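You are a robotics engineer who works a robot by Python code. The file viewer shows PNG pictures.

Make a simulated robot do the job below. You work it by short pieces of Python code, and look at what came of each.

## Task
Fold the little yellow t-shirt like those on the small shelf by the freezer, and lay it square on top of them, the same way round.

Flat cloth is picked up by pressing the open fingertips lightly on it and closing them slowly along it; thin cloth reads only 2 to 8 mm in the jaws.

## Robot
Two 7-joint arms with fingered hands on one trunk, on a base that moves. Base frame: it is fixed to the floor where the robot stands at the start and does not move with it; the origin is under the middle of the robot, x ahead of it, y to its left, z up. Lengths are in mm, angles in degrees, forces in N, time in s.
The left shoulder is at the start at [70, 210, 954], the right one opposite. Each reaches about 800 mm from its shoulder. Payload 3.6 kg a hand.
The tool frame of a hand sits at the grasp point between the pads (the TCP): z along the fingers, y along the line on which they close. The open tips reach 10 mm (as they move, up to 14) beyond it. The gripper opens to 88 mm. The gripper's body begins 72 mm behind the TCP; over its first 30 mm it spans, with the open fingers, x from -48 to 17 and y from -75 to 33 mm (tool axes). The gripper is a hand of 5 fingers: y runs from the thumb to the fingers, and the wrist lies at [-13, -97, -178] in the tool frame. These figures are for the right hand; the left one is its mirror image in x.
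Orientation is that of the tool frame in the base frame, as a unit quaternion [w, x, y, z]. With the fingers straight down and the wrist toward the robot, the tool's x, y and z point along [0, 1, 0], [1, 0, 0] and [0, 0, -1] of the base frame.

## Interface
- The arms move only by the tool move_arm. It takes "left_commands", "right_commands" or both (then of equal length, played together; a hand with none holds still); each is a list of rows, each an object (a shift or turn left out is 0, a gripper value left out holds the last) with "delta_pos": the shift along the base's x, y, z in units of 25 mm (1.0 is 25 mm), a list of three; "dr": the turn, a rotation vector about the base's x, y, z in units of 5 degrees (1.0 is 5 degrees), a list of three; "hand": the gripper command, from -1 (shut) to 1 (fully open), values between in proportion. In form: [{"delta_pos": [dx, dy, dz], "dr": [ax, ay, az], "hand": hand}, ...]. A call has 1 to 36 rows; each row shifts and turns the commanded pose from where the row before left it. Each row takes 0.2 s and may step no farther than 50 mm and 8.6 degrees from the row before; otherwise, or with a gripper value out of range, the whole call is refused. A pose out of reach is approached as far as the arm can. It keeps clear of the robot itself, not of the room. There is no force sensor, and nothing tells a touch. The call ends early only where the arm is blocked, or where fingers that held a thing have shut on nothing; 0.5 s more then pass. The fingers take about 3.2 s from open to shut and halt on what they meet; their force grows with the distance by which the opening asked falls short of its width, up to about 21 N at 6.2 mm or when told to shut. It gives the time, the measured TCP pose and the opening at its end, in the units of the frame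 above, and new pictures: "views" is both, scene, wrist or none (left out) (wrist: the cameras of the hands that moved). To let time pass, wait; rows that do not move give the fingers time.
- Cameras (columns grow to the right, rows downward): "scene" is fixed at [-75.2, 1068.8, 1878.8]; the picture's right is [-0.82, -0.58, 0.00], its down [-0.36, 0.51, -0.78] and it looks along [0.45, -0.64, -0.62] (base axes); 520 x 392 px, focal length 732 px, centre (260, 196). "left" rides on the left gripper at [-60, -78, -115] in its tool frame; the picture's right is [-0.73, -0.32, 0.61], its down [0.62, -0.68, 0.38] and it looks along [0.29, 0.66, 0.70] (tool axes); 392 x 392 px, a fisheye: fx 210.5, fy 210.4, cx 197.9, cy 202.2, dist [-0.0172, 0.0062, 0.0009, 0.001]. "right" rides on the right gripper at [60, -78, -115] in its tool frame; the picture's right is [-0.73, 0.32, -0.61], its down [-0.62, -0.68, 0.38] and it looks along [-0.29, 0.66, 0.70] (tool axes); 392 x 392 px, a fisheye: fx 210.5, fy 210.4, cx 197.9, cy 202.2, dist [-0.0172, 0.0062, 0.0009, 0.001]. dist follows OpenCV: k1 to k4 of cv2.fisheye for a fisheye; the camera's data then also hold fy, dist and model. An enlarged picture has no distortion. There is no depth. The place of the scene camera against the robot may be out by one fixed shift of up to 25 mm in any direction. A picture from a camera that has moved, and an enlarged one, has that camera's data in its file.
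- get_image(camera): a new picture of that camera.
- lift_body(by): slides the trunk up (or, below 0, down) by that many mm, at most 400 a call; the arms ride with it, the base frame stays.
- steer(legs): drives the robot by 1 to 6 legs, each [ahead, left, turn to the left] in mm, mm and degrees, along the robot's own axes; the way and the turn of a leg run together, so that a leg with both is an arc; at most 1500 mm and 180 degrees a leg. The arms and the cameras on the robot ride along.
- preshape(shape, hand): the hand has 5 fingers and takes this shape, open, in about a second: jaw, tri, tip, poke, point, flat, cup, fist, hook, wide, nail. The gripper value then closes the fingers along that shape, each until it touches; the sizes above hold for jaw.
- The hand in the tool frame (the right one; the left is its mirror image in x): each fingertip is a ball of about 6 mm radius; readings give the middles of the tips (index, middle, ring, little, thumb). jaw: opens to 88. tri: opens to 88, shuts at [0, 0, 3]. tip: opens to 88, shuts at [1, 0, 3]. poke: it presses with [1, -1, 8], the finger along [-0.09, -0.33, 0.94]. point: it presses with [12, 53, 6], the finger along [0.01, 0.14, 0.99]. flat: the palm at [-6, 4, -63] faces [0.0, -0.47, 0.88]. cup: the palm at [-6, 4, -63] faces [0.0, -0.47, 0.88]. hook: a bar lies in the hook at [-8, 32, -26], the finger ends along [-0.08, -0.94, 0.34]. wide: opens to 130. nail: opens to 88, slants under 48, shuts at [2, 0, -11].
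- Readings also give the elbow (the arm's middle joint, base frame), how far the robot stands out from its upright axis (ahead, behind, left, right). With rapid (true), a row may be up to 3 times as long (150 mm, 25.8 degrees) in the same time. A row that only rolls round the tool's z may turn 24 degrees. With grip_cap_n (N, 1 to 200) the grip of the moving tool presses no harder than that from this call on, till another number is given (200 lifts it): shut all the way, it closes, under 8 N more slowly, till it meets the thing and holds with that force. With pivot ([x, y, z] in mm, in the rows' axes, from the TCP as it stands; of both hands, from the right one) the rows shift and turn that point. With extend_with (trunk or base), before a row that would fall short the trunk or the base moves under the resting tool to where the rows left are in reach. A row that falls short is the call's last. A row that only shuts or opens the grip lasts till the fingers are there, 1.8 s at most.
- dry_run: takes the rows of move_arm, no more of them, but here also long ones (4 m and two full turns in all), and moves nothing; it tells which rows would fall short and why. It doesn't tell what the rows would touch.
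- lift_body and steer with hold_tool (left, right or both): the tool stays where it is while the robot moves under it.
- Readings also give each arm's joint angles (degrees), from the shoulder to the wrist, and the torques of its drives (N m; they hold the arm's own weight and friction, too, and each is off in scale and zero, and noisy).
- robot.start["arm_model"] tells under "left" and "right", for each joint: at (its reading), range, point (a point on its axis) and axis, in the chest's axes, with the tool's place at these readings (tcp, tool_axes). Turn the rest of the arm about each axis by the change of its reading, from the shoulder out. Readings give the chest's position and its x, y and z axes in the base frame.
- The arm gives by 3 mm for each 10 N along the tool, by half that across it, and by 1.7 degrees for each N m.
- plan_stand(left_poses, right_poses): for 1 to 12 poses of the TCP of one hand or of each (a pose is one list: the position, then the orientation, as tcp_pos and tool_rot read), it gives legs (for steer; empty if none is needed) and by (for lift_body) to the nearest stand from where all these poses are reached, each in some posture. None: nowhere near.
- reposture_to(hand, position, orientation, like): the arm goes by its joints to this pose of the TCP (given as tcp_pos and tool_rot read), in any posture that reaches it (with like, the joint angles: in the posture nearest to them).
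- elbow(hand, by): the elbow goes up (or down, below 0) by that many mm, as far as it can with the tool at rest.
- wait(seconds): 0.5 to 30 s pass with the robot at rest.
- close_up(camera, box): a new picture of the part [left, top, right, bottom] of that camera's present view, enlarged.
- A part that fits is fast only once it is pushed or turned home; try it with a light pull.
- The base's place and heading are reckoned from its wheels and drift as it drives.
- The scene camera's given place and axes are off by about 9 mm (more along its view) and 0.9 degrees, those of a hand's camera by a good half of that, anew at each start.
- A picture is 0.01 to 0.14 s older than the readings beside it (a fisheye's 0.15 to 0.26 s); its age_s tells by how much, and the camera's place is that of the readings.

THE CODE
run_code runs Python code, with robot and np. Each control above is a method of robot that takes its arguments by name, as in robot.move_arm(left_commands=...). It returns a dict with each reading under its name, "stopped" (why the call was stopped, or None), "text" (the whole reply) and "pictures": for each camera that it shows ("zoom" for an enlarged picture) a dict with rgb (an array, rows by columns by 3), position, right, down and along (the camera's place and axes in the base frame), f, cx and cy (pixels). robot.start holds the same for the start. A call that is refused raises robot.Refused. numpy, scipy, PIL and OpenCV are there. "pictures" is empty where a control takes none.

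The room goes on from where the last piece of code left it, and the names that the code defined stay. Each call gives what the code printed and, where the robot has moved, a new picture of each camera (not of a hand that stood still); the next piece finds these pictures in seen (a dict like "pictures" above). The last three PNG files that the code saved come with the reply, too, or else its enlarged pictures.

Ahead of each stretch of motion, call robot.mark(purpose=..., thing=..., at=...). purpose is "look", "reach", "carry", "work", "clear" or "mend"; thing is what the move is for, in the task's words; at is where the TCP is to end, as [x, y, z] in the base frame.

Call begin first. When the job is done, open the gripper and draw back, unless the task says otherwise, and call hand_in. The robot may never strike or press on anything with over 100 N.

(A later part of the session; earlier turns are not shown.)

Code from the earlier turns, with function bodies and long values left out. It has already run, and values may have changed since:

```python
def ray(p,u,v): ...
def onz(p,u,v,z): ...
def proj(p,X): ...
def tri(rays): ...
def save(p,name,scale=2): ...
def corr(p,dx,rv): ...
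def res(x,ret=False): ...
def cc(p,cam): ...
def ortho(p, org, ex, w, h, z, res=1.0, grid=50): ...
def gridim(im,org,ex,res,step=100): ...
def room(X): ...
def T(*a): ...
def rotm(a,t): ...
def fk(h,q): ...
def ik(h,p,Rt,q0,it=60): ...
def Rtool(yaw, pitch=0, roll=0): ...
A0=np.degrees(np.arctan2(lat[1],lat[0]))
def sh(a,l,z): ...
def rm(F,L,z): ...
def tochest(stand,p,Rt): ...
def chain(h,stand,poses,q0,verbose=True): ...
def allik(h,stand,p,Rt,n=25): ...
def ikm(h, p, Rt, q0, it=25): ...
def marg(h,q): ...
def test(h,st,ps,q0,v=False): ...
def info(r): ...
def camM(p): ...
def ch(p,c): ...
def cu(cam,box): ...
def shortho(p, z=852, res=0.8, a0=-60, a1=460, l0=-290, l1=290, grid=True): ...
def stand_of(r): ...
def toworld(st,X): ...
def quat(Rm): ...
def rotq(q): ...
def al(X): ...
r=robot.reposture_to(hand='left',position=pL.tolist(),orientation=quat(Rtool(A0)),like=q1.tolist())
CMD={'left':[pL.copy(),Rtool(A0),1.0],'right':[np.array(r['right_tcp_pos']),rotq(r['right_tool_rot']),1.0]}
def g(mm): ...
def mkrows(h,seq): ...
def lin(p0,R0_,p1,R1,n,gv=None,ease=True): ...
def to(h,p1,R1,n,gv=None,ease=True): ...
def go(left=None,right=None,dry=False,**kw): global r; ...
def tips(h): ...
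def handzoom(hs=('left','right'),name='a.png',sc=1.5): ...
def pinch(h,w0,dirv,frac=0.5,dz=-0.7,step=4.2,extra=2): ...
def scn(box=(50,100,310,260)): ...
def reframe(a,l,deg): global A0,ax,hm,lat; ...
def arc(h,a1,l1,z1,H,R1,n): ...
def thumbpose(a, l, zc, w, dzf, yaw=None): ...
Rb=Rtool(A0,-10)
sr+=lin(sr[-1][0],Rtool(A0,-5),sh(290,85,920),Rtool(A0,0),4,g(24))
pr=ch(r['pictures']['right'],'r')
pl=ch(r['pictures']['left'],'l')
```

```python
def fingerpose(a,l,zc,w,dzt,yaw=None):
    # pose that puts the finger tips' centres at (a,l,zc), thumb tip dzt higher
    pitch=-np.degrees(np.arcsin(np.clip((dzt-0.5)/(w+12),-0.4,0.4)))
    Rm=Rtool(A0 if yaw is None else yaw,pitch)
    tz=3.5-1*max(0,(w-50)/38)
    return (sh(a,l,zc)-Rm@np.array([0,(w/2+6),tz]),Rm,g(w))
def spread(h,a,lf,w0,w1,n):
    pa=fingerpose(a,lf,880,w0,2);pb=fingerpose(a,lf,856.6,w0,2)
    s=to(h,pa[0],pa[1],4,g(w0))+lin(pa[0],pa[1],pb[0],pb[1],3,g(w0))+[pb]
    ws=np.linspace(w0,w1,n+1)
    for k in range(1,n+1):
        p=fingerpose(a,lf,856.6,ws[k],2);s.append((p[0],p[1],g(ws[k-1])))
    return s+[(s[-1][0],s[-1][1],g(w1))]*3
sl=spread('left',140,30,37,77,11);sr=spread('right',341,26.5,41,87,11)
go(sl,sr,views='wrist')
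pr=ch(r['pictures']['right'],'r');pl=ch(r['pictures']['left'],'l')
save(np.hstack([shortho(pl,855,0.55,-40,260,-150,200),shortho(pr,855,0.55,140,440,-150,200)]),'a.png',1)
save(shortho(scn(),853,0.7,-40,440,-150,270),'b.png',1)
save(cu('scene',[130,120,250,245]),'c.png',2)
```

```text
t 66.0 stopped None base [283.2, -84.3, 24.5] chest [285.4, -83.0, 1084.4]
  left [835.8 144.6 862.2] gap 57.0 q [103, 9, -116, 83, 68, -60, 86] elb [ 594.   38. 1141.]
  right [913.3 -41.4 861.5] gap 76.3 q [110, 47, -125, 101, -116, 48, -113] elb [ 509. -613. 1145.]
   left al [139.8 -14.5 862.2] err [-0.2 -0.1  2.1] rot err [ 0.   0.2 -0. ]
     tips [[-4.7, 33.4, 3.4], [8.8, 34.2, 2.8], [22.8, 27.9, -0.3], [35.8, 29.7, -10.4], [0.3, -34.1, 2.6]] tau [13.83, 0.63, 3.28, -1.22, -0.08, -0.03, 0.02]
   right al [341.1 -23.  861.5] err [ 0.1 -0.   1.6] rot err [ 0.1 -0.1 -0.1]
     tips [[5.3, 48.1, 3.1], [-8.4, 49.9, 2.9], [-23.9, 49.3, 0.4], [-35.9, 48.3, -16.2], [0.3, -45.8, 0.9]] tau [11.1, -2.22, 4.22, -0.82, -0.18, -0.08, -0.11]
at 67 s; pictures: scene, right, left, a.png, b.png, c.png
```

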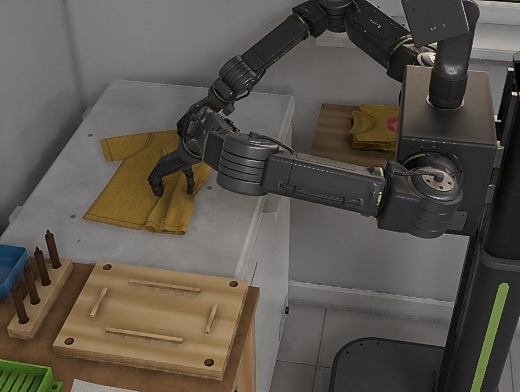

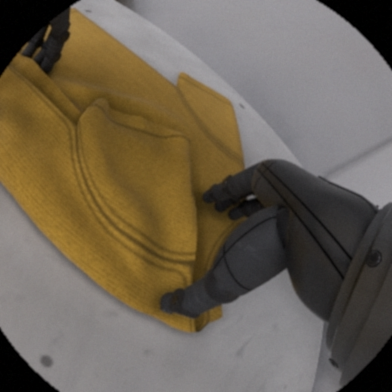

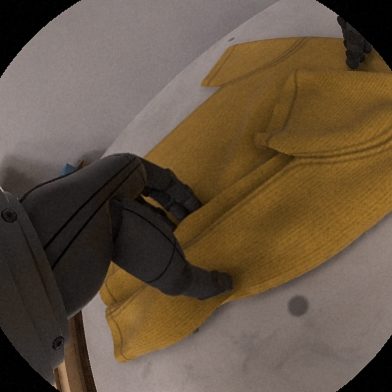

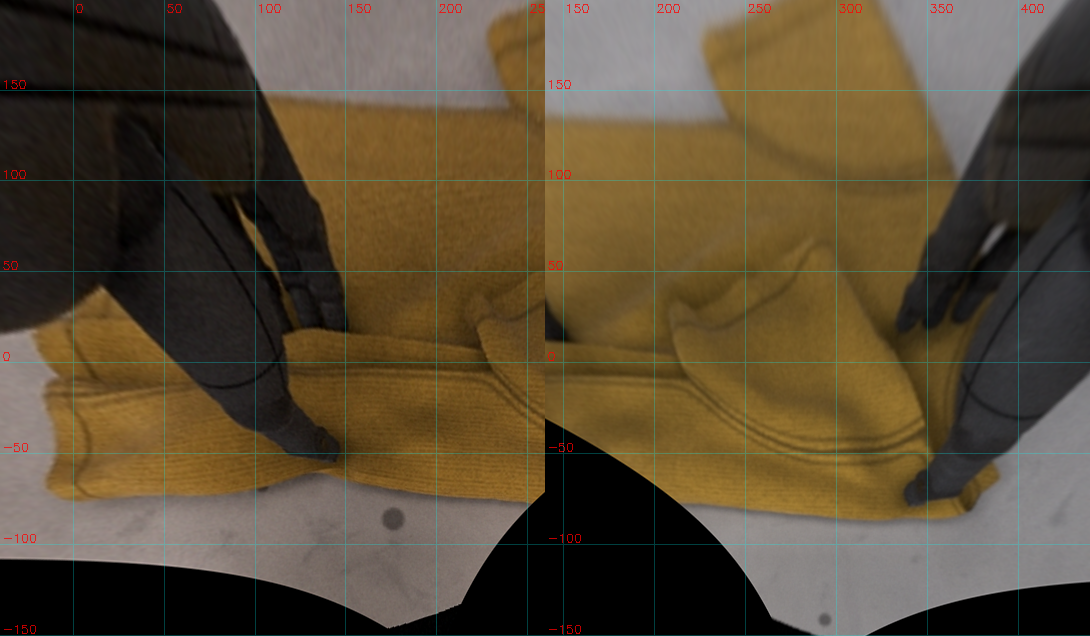

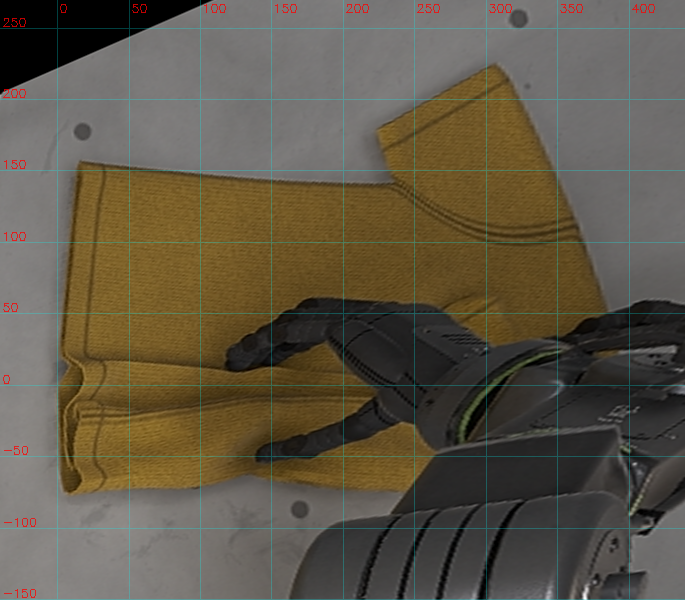

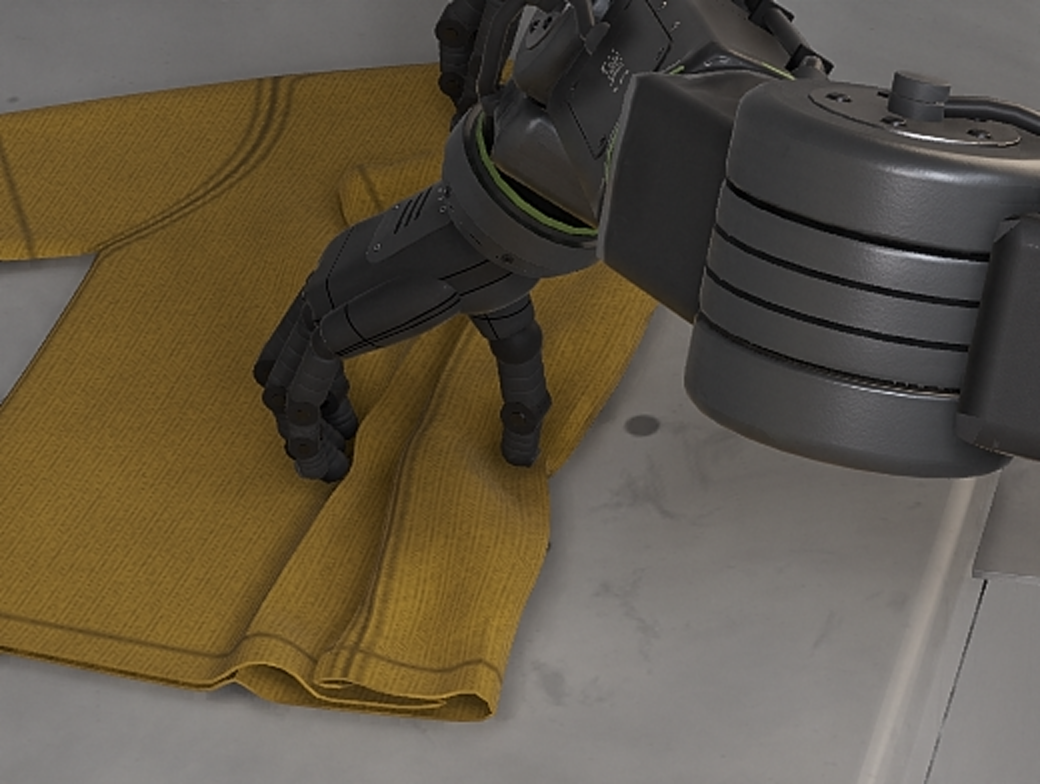

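```python
pL_,RL_,_=CMD['left'];pR_,RR_,_=CMD['right']
sl=lin(pL_,RL_,pL_+[0,0,25],RL_,3,None,ease=False);sl+=lin(sl[-1][0],RL_,sh(40,60,925),Rtool(A0),8,g(30))
sr=lin(pR_,RR_,pR_+[0,0,30],RR_,3,None,ease=False);sr+=lin(sr[-1][0],RR_,sh(285,60,905),Rtool(A0,-12),8,g(30))
robot.mark(purpose='mend',thing='re-lay the near flap by its cuff',at=sr[-1][0].round().tolist())
go(sl,sr,views='wrist')
pr=ch(r['pictures']['right'],'r');pl=ch(r['pictures']['left'],'l')
save(np.hstack([shortho(pl,855,0.55,-40,300,-150,200),shortho(pr,855,0.55,140,440,-150,200)]),'a.png',1)
zb=cu('right',[90,190,220,320]);zc_=cu('left',[312,90,392,190])
save(np.hstack([zb['rgb'],zc_['rgb']]),'b.png',2)
save(shortho(scn(),853,0.7,-40,440,-150,270),'c.png',1)
```

```text
t 71.6 stopped None base [283.2, -84.3, 24.5] chest [286.6, -81.6, 1084.2]
  left [860.7 267.2 924.8] gap 29.2 q [106, 20, -112, 73, 77, -57, 62] elb [ 582.   93. 1154.]
  right [964.2  44.8 906.1] gap 29.9 q [104, 25, -115, 62, -85, 59, -142] elb [ 575. -509. 1143.]
   left al [ 39.2  59.9 924.8] err [-0.8 -0.1 -0.2] rot err [-0.2  0.3 -0. ]
     tips [[-5.3, 21.2, 3.3], [9.4, 21.2, 3.7], [23.0, 22.3, 0.4], [36.9, 23.0, -10.1], [-0.6, -22.0, 3.8]] tau [17.06, -0.14, 5.07, -2.01, -0.35, 0.2, 0.02]
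   right al [284.5  59.6 906.1] err [-0.5 -0.4  1.1] rot err [ 0.1 -0.1 -0.1]
     tips [[5.1, 21.7, 3.9], [-8.8, 20.9, 4.3], [-23.2, 22.3, -0.2], [-35.9, 22.5, -9.9], [0.0, -22.0, 2.0]] tau [16.49, -0.17, 4.57, -1.72, -0.29, -0.34, -0.08]
at 72 s; pictures: scene, right, left, a.png, b.png, c.png
```

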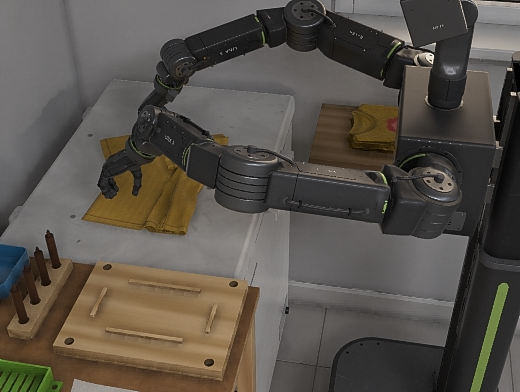

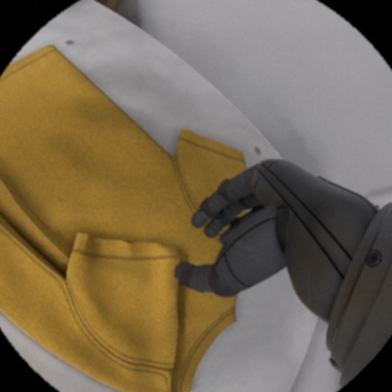

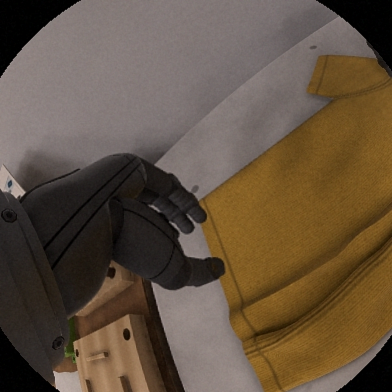

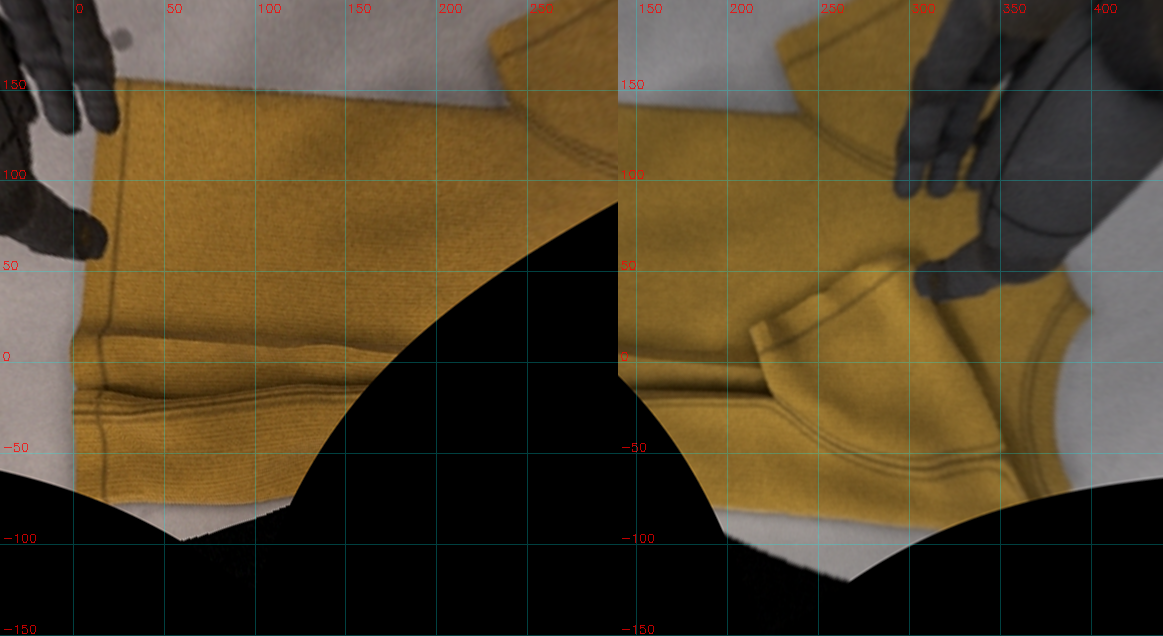

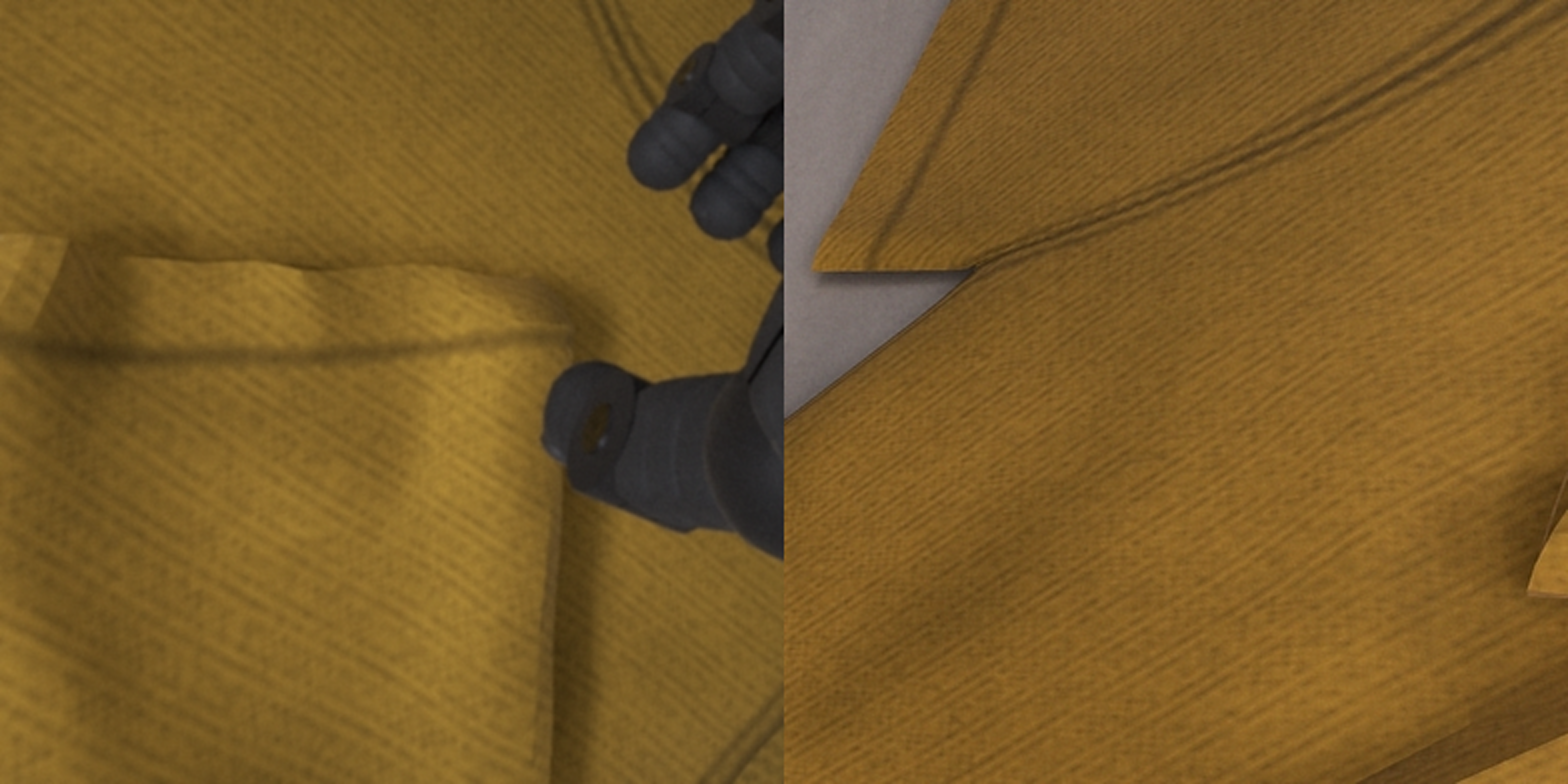

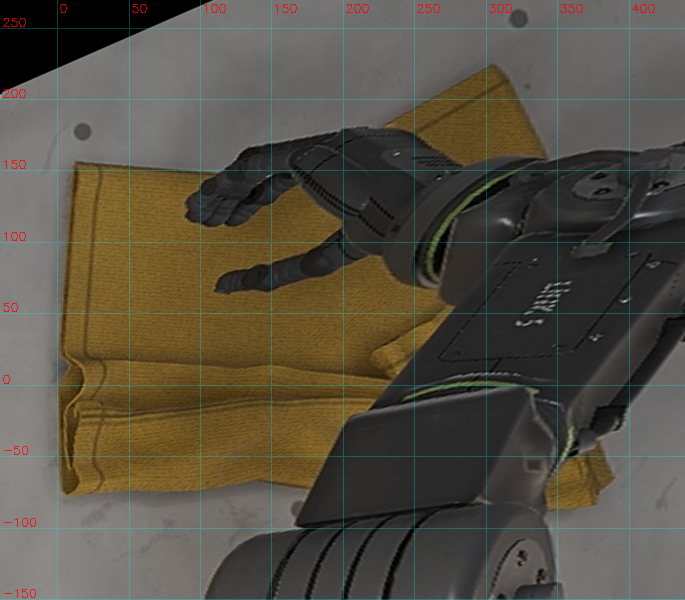

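```python
def steer_(legs,**kw):
    global r
    st0=stand_of(r);r=robot.steer(legs=legs,**kw);st1=stand_of(r);info(r)
    for h in CMD:
        CMD[h]=[np.array(r[h+'_tcp_pos']),rotq(r[h+'_tool_rot']),CMD[h][2]]
        print(h,al(CMD[h][0]).round(1))
    print(room(np.r_[r['robot x, y, heading'][:2],0]))
robot.mark(purpose='reach',thing='far side of the t-shirt',at=sh(285,145,906).round().tolist())
steer_([[85,0,0]])
pr=ch(robot.get_image(camera='right')['pictures']['right'],'r');pl=ch(robot.get_image(camera='left')['pictures']['left'],'l')
save(np.hstack([shortho(pl,852,0.5,-40,260,-50,280),shortho(pr,852,0.5,140,440,-50,280)]),'a.png',1)
save(shortho(scn(),852,0.7,-40,440,-150,280),'c.png',1)
```

```text
t 73.2 stopped None base [359.5, -45.6, 24.7] chest [363.8, -46.1, 1084.1]
  left [938.7 302.3 923.6] gap 29.2 q [106, 20, -112, 73, 77, -57, 62] elb [ 667.   93. 1153.]
  right [1041.3   79.8  904.8] gap 29.9 q [104, 25, -115, 62, -85, 59, -142] elb [ 659. -509. 1143.]
left [ 40.4 145.4 923.6]
right [285.4 144.3 904.8]
[ 308. -192.    0.]
at 73 s; pictures: scene, right, left, a.png, c.png
```

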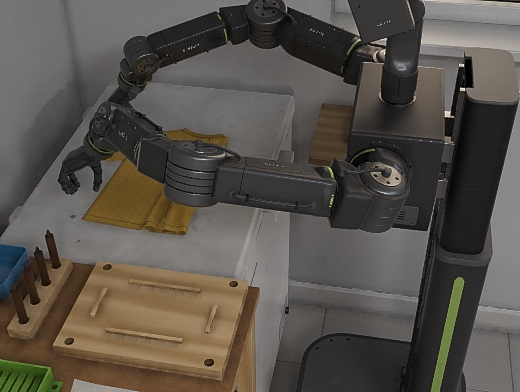

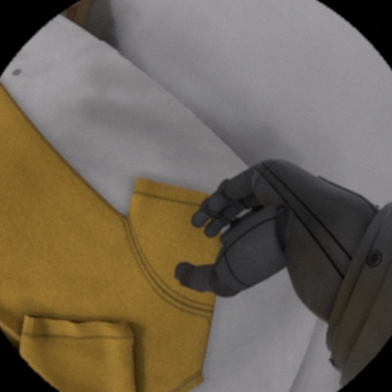

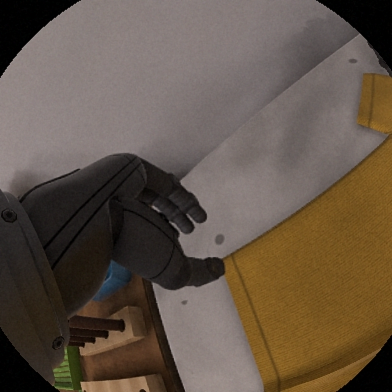

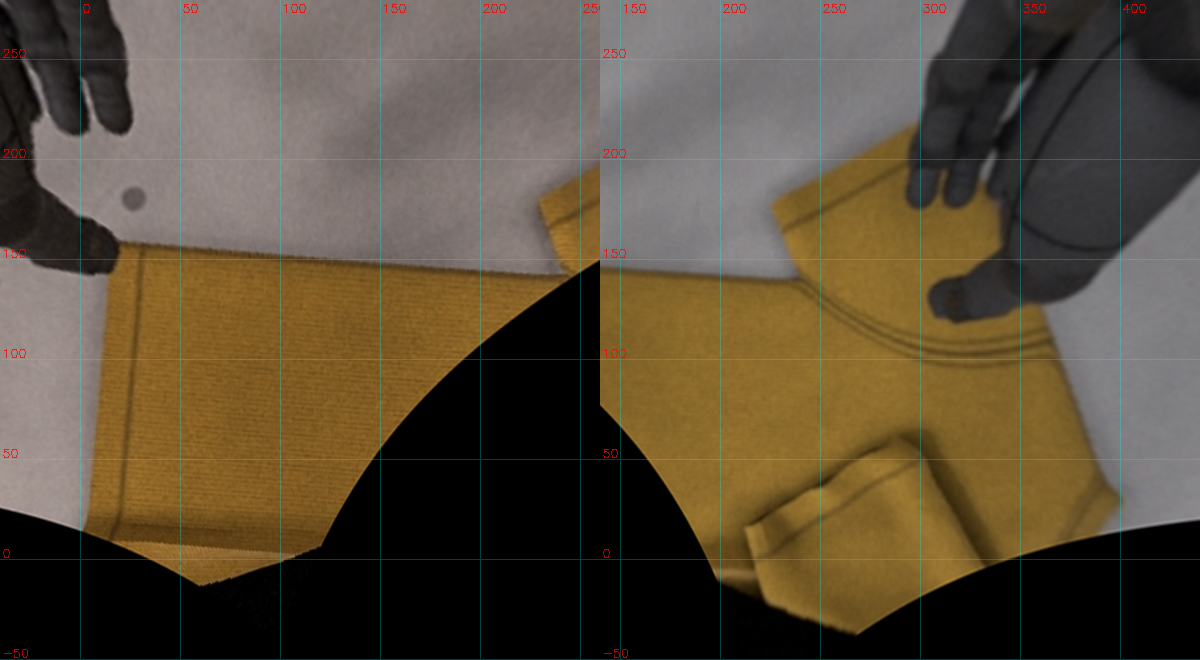

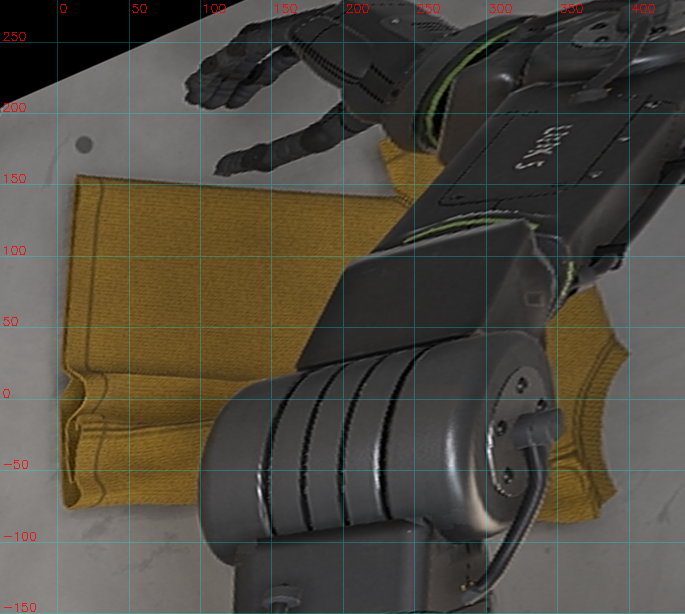

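```python
Rf=Rtool(A0-4);latf=Rf[:2,1]
def smallpinch(h,p,Rm,w,shift,n1=6):
    up=p+[0,0,18]
    s=to(h,up,Rm,n1,g(w))+lin(up,Rm,p,Rm,3,g(w))
    s+=[(p+[0,0,-0.2],Rm,g(w))]
    ws=[x for x in np.arange(w-4,0,-4)]+[0,0,0]
    for k,x in enumerate(ws):s.append((p+np.r_[shift*min(1,(k+1)/(len(ws)-2)),-0.3-0.02*k],Rm,g(x)))
    return s
sl=smallpinch('left',sh(41,139.5,860),Rf,19,-8*latf);sr=smallpinch('right',sh(299,201.5,860),Rf,19,-4*latf)
d=robot.dry_run(left_commands=mkrows('left',sl)[0],right_commands=mkrows('right',sr)[0]);print(d['text'][:200])
if d['text'].startswith('every'):
    robot.mark(purpose='reach',thing='far hem corner and far sleeve of the t-shirt',at=sr[-1][0].round().tolist())
    go(sl,sr,views='wrist');handzoom();save(cu('scene',[60,170,160,245]),'b.png',1.5);save(shortho(scn(),852,0.7,-40,440,-150,280),'c.png',1)
```

```text
every row is in reach
left fingertips at the last pose, as now bent (base frame): [[946.0, 299.0, 858.0], [941.0, 312.0, 858.0], [937.0, 325.0, 861.0], [933.0, 338.0, 871.0], [905.0, 288.0, 858.0]]
ri
t 77.2 stopped None base [359.6, -45.5, 24.7] chest [361.9, -46.7, 1083.6]
  left [924.3 296.  861.5] gap 2.6 q [101, 21, -116, 78, 69, -51, 67] elb [ 669.  103. 1126.]
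  right [1094.3   90.3  861.9] gap 0.0 q [98, 22, -118, 55, -97, 45, -133] elb [ 669. -494. 1110.]
   left al [ 40.  129.7 861.5] err [-0.4 -1.8  1.9] rot err [ 0.2 -0.3  0.3]
     tips [[-6.9, 8.9, 4.0], [10.2, 5.6, 1.6], [22.6, 3.6, 0.6], [35.9, 3.9, -10.3], [-2.1, 0.5, 0.1]] tau [15.91, -0.15, 4.48, -1.41, -0.12, 0.17, 0.0]
   right al [298.3 196.7 861.9] err [-0.4 -0.8  2.3] rot err [ 0.1 -0.2 -0.1]
     tips [[4.9, 4.0, 4.1], [-8.8, 0.3, 3.3], [-24.2, -1.9, -0.2], [-35.7, 0.5, -10.0], [-1.1, 0.9, 2.4]] tau [13.65, -0.21, 2.83, -2.25, -0.31, 0.02, -0.13]
at 79 s; pictures: scene, right, left, a.png, b.png, c.png
```

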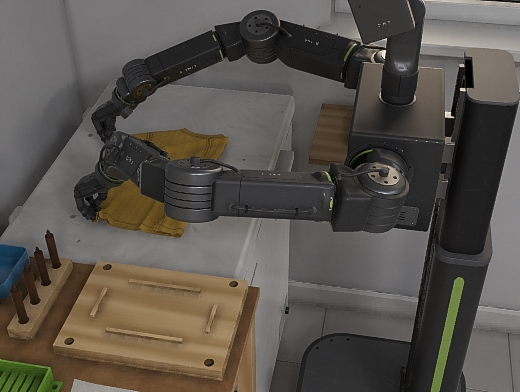

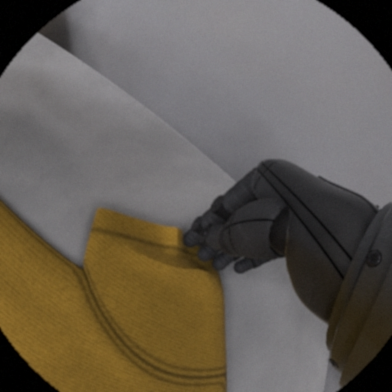

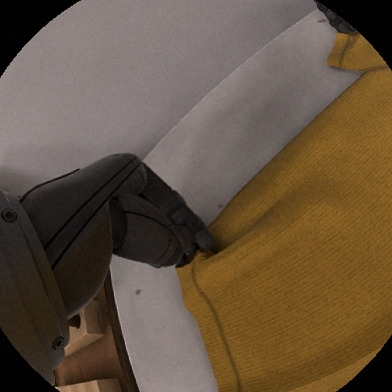

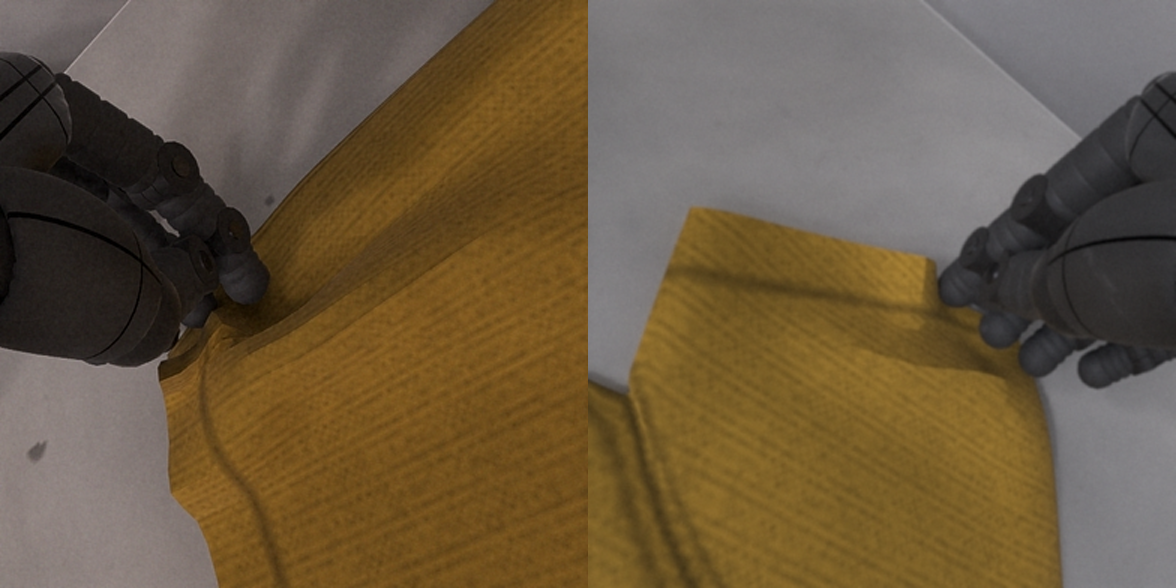

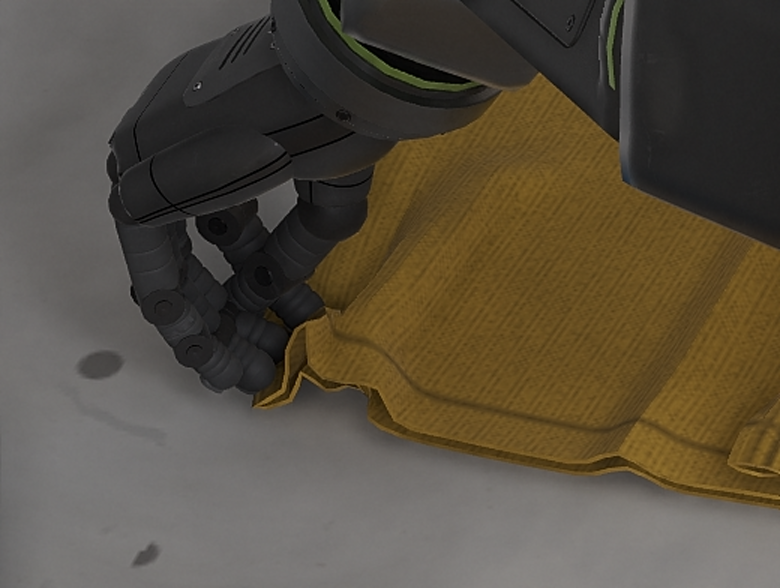

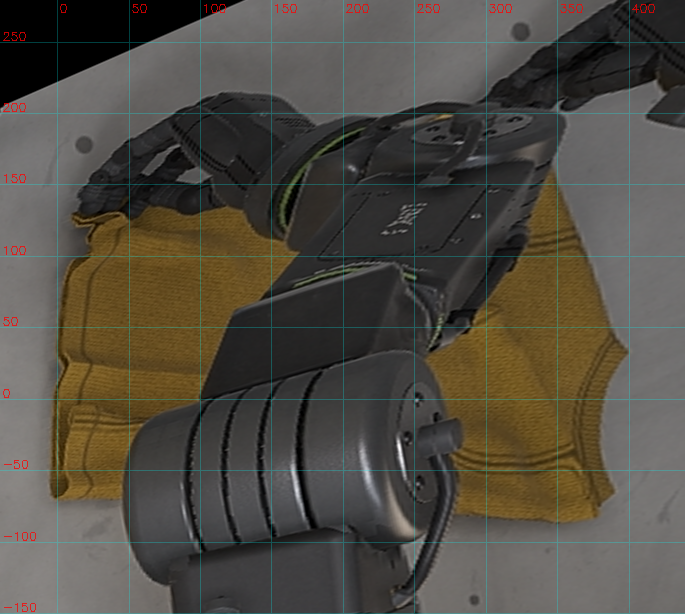

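```python
save(np.hstack([cu('left',[160,205,240,285])['rgb'],cu('right',[160,205,240,285])['rgb']]),'a.png',2)
save(cu('scene',[75,190,115,225]),'b.png',2)
save(np.hstack([cu('left',[305,0,375,70])['rgb']]),'c.png',2)
```

```text
at 83 s; pictures: a.png, b.png, c.png
```

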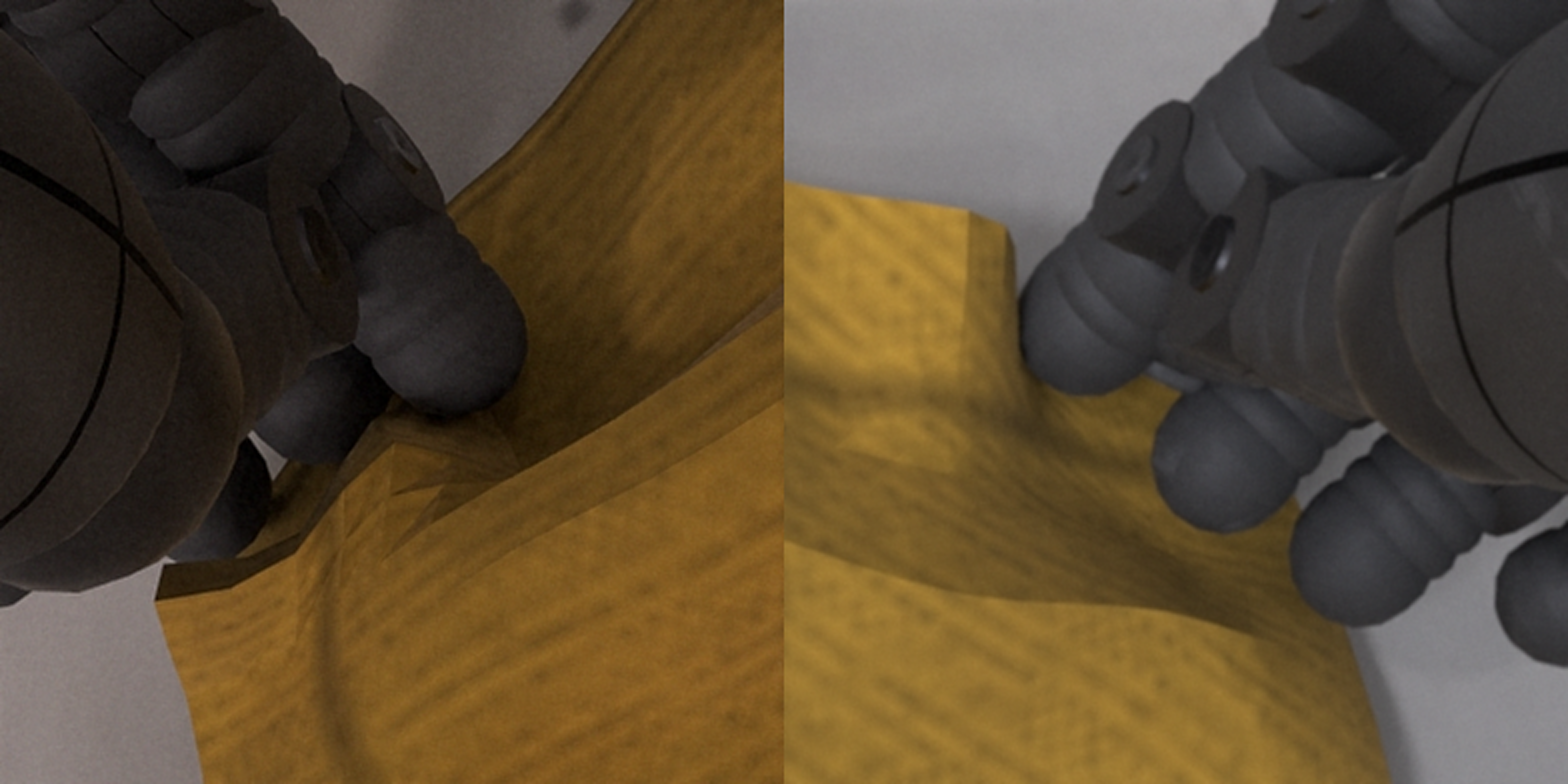

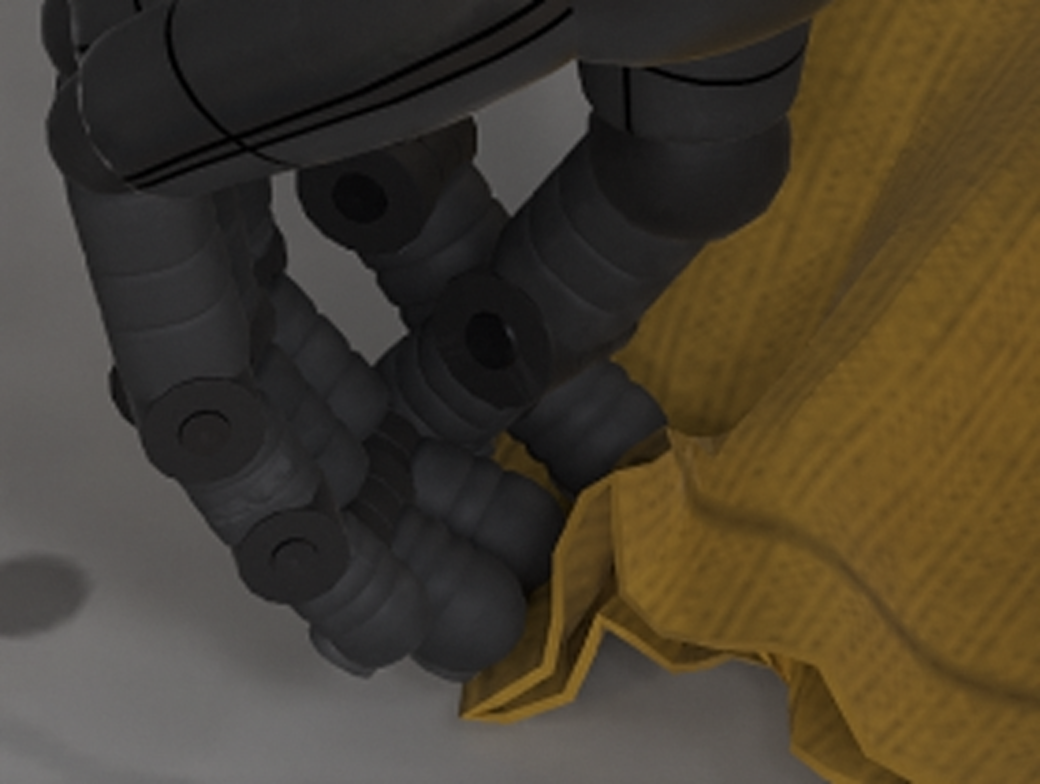

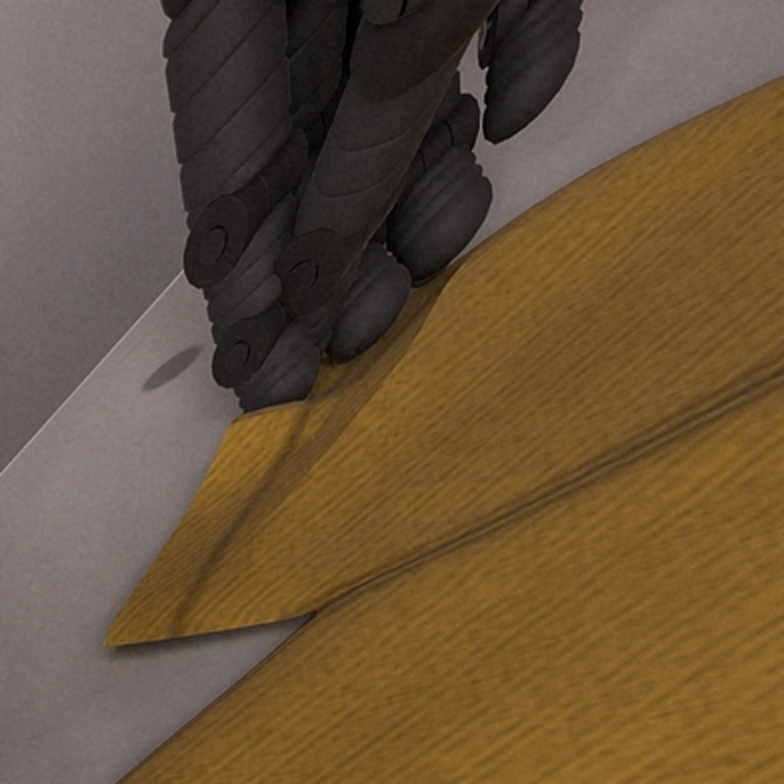

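```python
robot.mark(purpose='mend',thing='pinch the far hem corner and sleeve again',at=sh(298,196,861).round().tolist())
Rf3=Rtool(A0-4,2.5)
sl=to('left',sh(41,134.5,861.8),Rf3,6,g(31),ease=False);sr=to('right',sh(297,195.5,862),Rf3,6,g(31),ease=False)
go(sl,sr,views='wrist');handzoom();save(cu('scene',[60,170,160,245]),'b.png',1.5);save(cu('left',[305,0,375,70]),'c.png',1.5)
```

```text
t 84.9 stopped None base [359.6, -45.5, 24.7] chest [362.7, -46.5, 1083.6]
  left [927.8 296.8 862.8] gap 32.8 q [101, 22, -116, 79, 66, -50, 69] elb [ 669.  104. 1126.]
  right [1091.9   90.5  863.1] gap 33.8 q [99, 23, -119, 60, -101, 43, -127] elb [ 666. -502. 1116.]
   left al [ 40.8 133.2 862.8] err [-0.2 -1.3  1. ] rot err [0.1 0.4 0.2]
     tips [[-5.2, 21.1, 3.1], [8.7, 21.4, 3.5], [22.7, 22.1, 0.3], [36.1, 22.0, -10.7], [0.1, -22.8, 1.7]] tau [16.68, 0.08, 4.98, -1.48, -0.39, 0.16, 0.05]
   right al [297.1 194.7 863.1] err [ 0.1 -0.8  1.1] rot err [ 0.1 -0.  -0.1]
     tips [[5.9, 22.4, 3.0], [-8.1, 22.0, 2.6], [-22.6, 21.2, 0.2], [-36.1, 23.1, -11.0], [0.2, -24.7, 2.2]] tau [16.69, -0.14, 4.27, -1.7, -0.35, -0.23, -0.04]
at 85 s; pictures: scene, right, left, a.png, b.png, c.png
```

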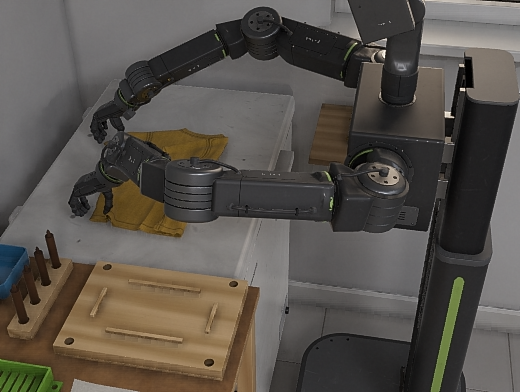

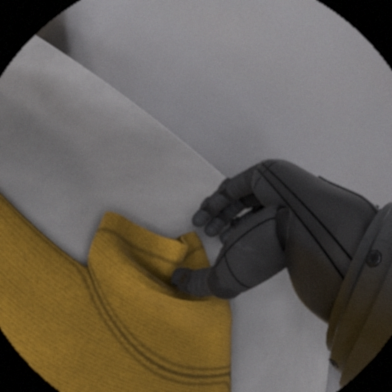

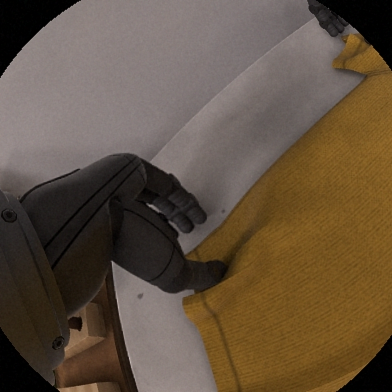

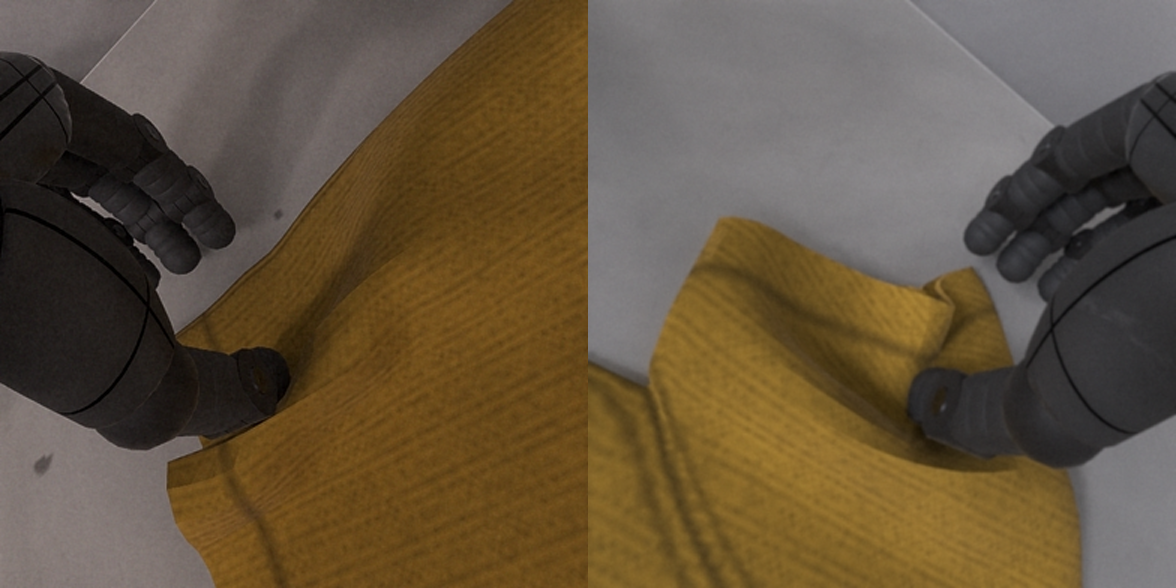

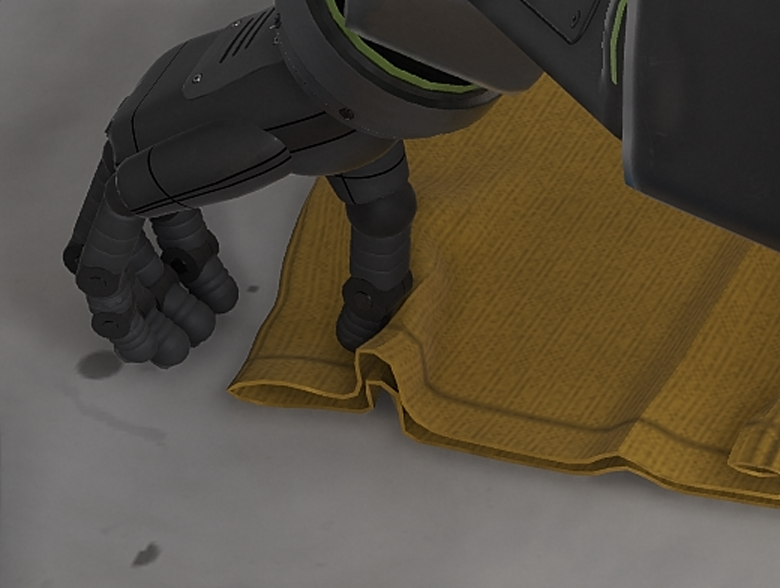

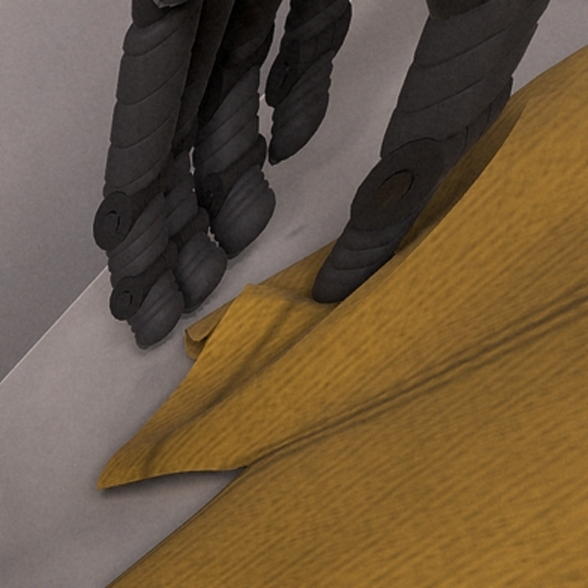

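```python
Rf4=Rtool(A0-4,-2.5)
def close_from(h,p,Rm,w,shift,step=4.0):
    s=to(h,p,Rm,2,g(w),ease=False)
    ws=[x for x in np.arange(w-step,2,-step)]+[0,0,0]
    for k,x in enumerate(ws):s.append((p+np.r_[shift*min(1,(k+1)/(len(ws)-2)),-0.02*k],Rm,g(x)))
    return s
sl=close_from('left',sh(41,134.5,859.8),Rf4,31,11*latf);sr=close_from('right',sh(297,194,860),Rf4,31,9*latf)
go(sl,sr,views='wrist',grip_cap_n=8);handzoom();save(cu('scene',[60,170,140,230]),'b.png',1.5);save(cu('left',[305,0,375,70]),'c.png',1.5)
```

```text
t 87.7 stopped None base [359.6, -45.5, 24.7] chest [362.8, -46.4, 1083.6]
  left [938.4 300.6 861. ] gap 13.3 q [99, 18, -113, 70, 75, -52, 58] elb [ 675.   88. 1118.]
  right [1099.8   93.4  861.4] gap 8.5 q [96, 19, -116, 48, -92, 48, -140] elb [ 673. -479. 1102.]
   left al [ 41.8 144.4 861. ] err [ 0.1 -1.   1.4] rot err [-0.  -0.   0.2]
     tips [[-4.6, 9.7, 1.6], [9.3, 11.1, 1.5], [23.2, 7.9, 0.2], [35.9, 8.8, -10.3], [-0.9, -4.5, 0.4]] tau [17.25, -0.08, 4.79, -1.73, -0.28, 0.24, 0.0]
   right al [297.8 203.  861.4] err [0.2 0.1 1.6] rot err [ 0.  -0.4 -0.1]
     tips [[5.0, 8.5, 3.0], [-9.2, 9.0, 2.2], [-22.9, 5.2, -0.2], [-35.1, 7.3, -11.1], [0.1, -4.6, 0.5]] tau [16.62, -0.63, 3.42, -2.32, -0.26, -0.29, -0.09]
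at 88 s; pictures: scene, right, left, a.png, b.png, c.png
```

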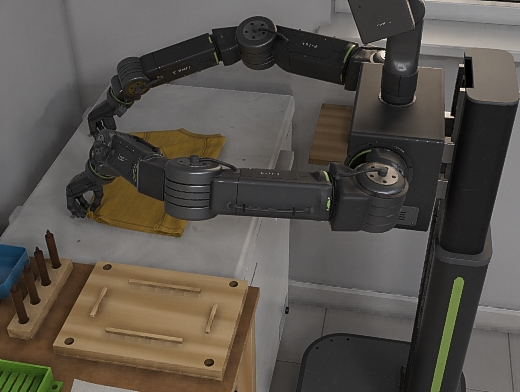

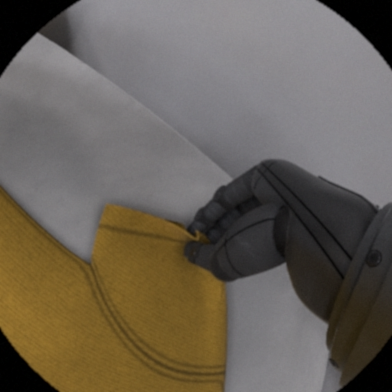

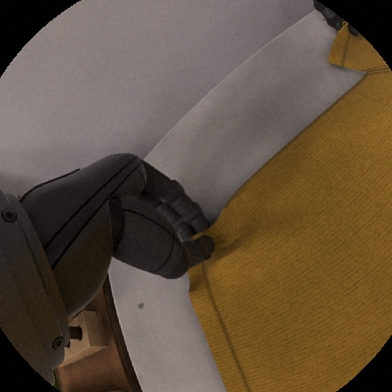

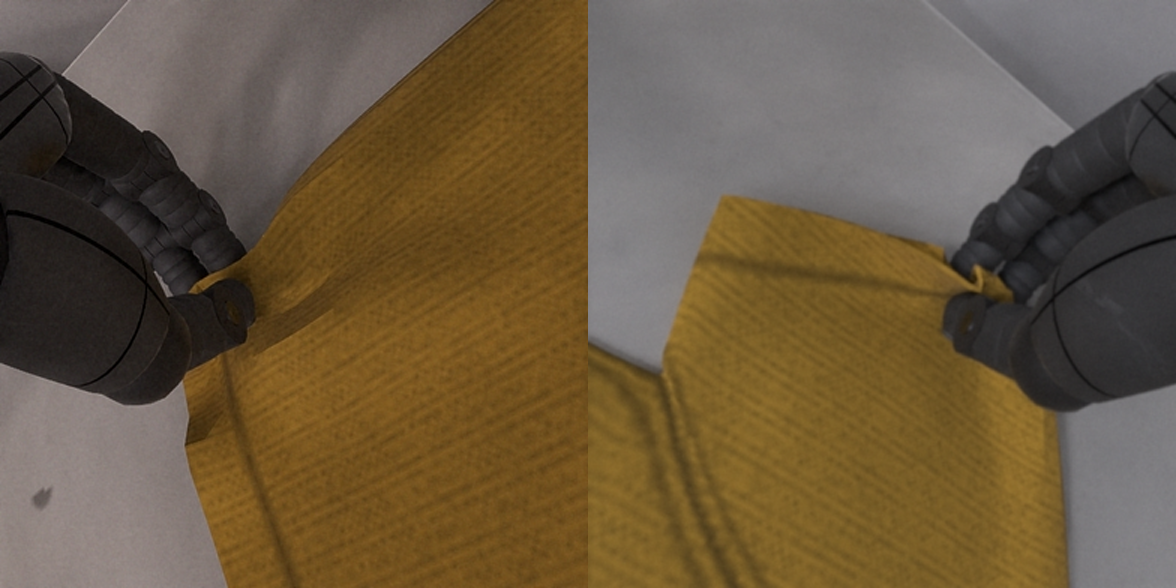

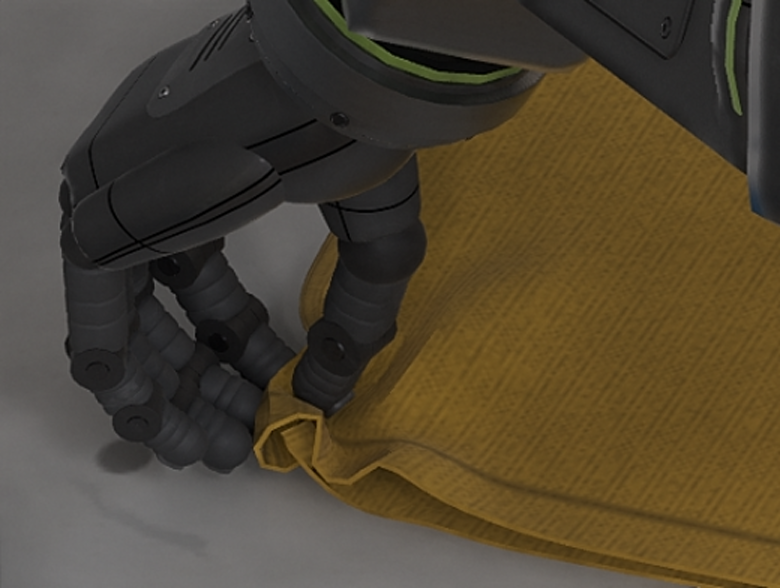

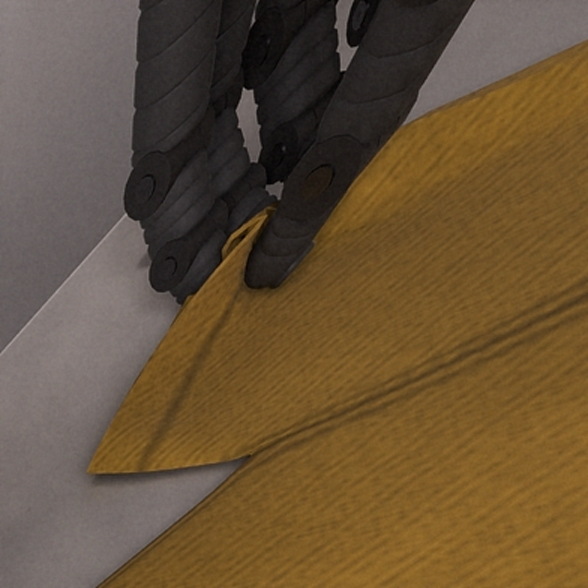

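```python
pr=ch(r['pictures']['right'],'r');pl=ch(r['pictures']['left'],'l')
save(np.hstack([shortho(pl,852,0.5,-40,260,-50,280),shortho(pr,852,0.5,140,440,-50,280)]),'a.png',1)
save(shortho(scn(),853,0.6,-40,440,-150,280),'c.png',1)
```

```text
at 88 s; pictures: a.png, c.png
```

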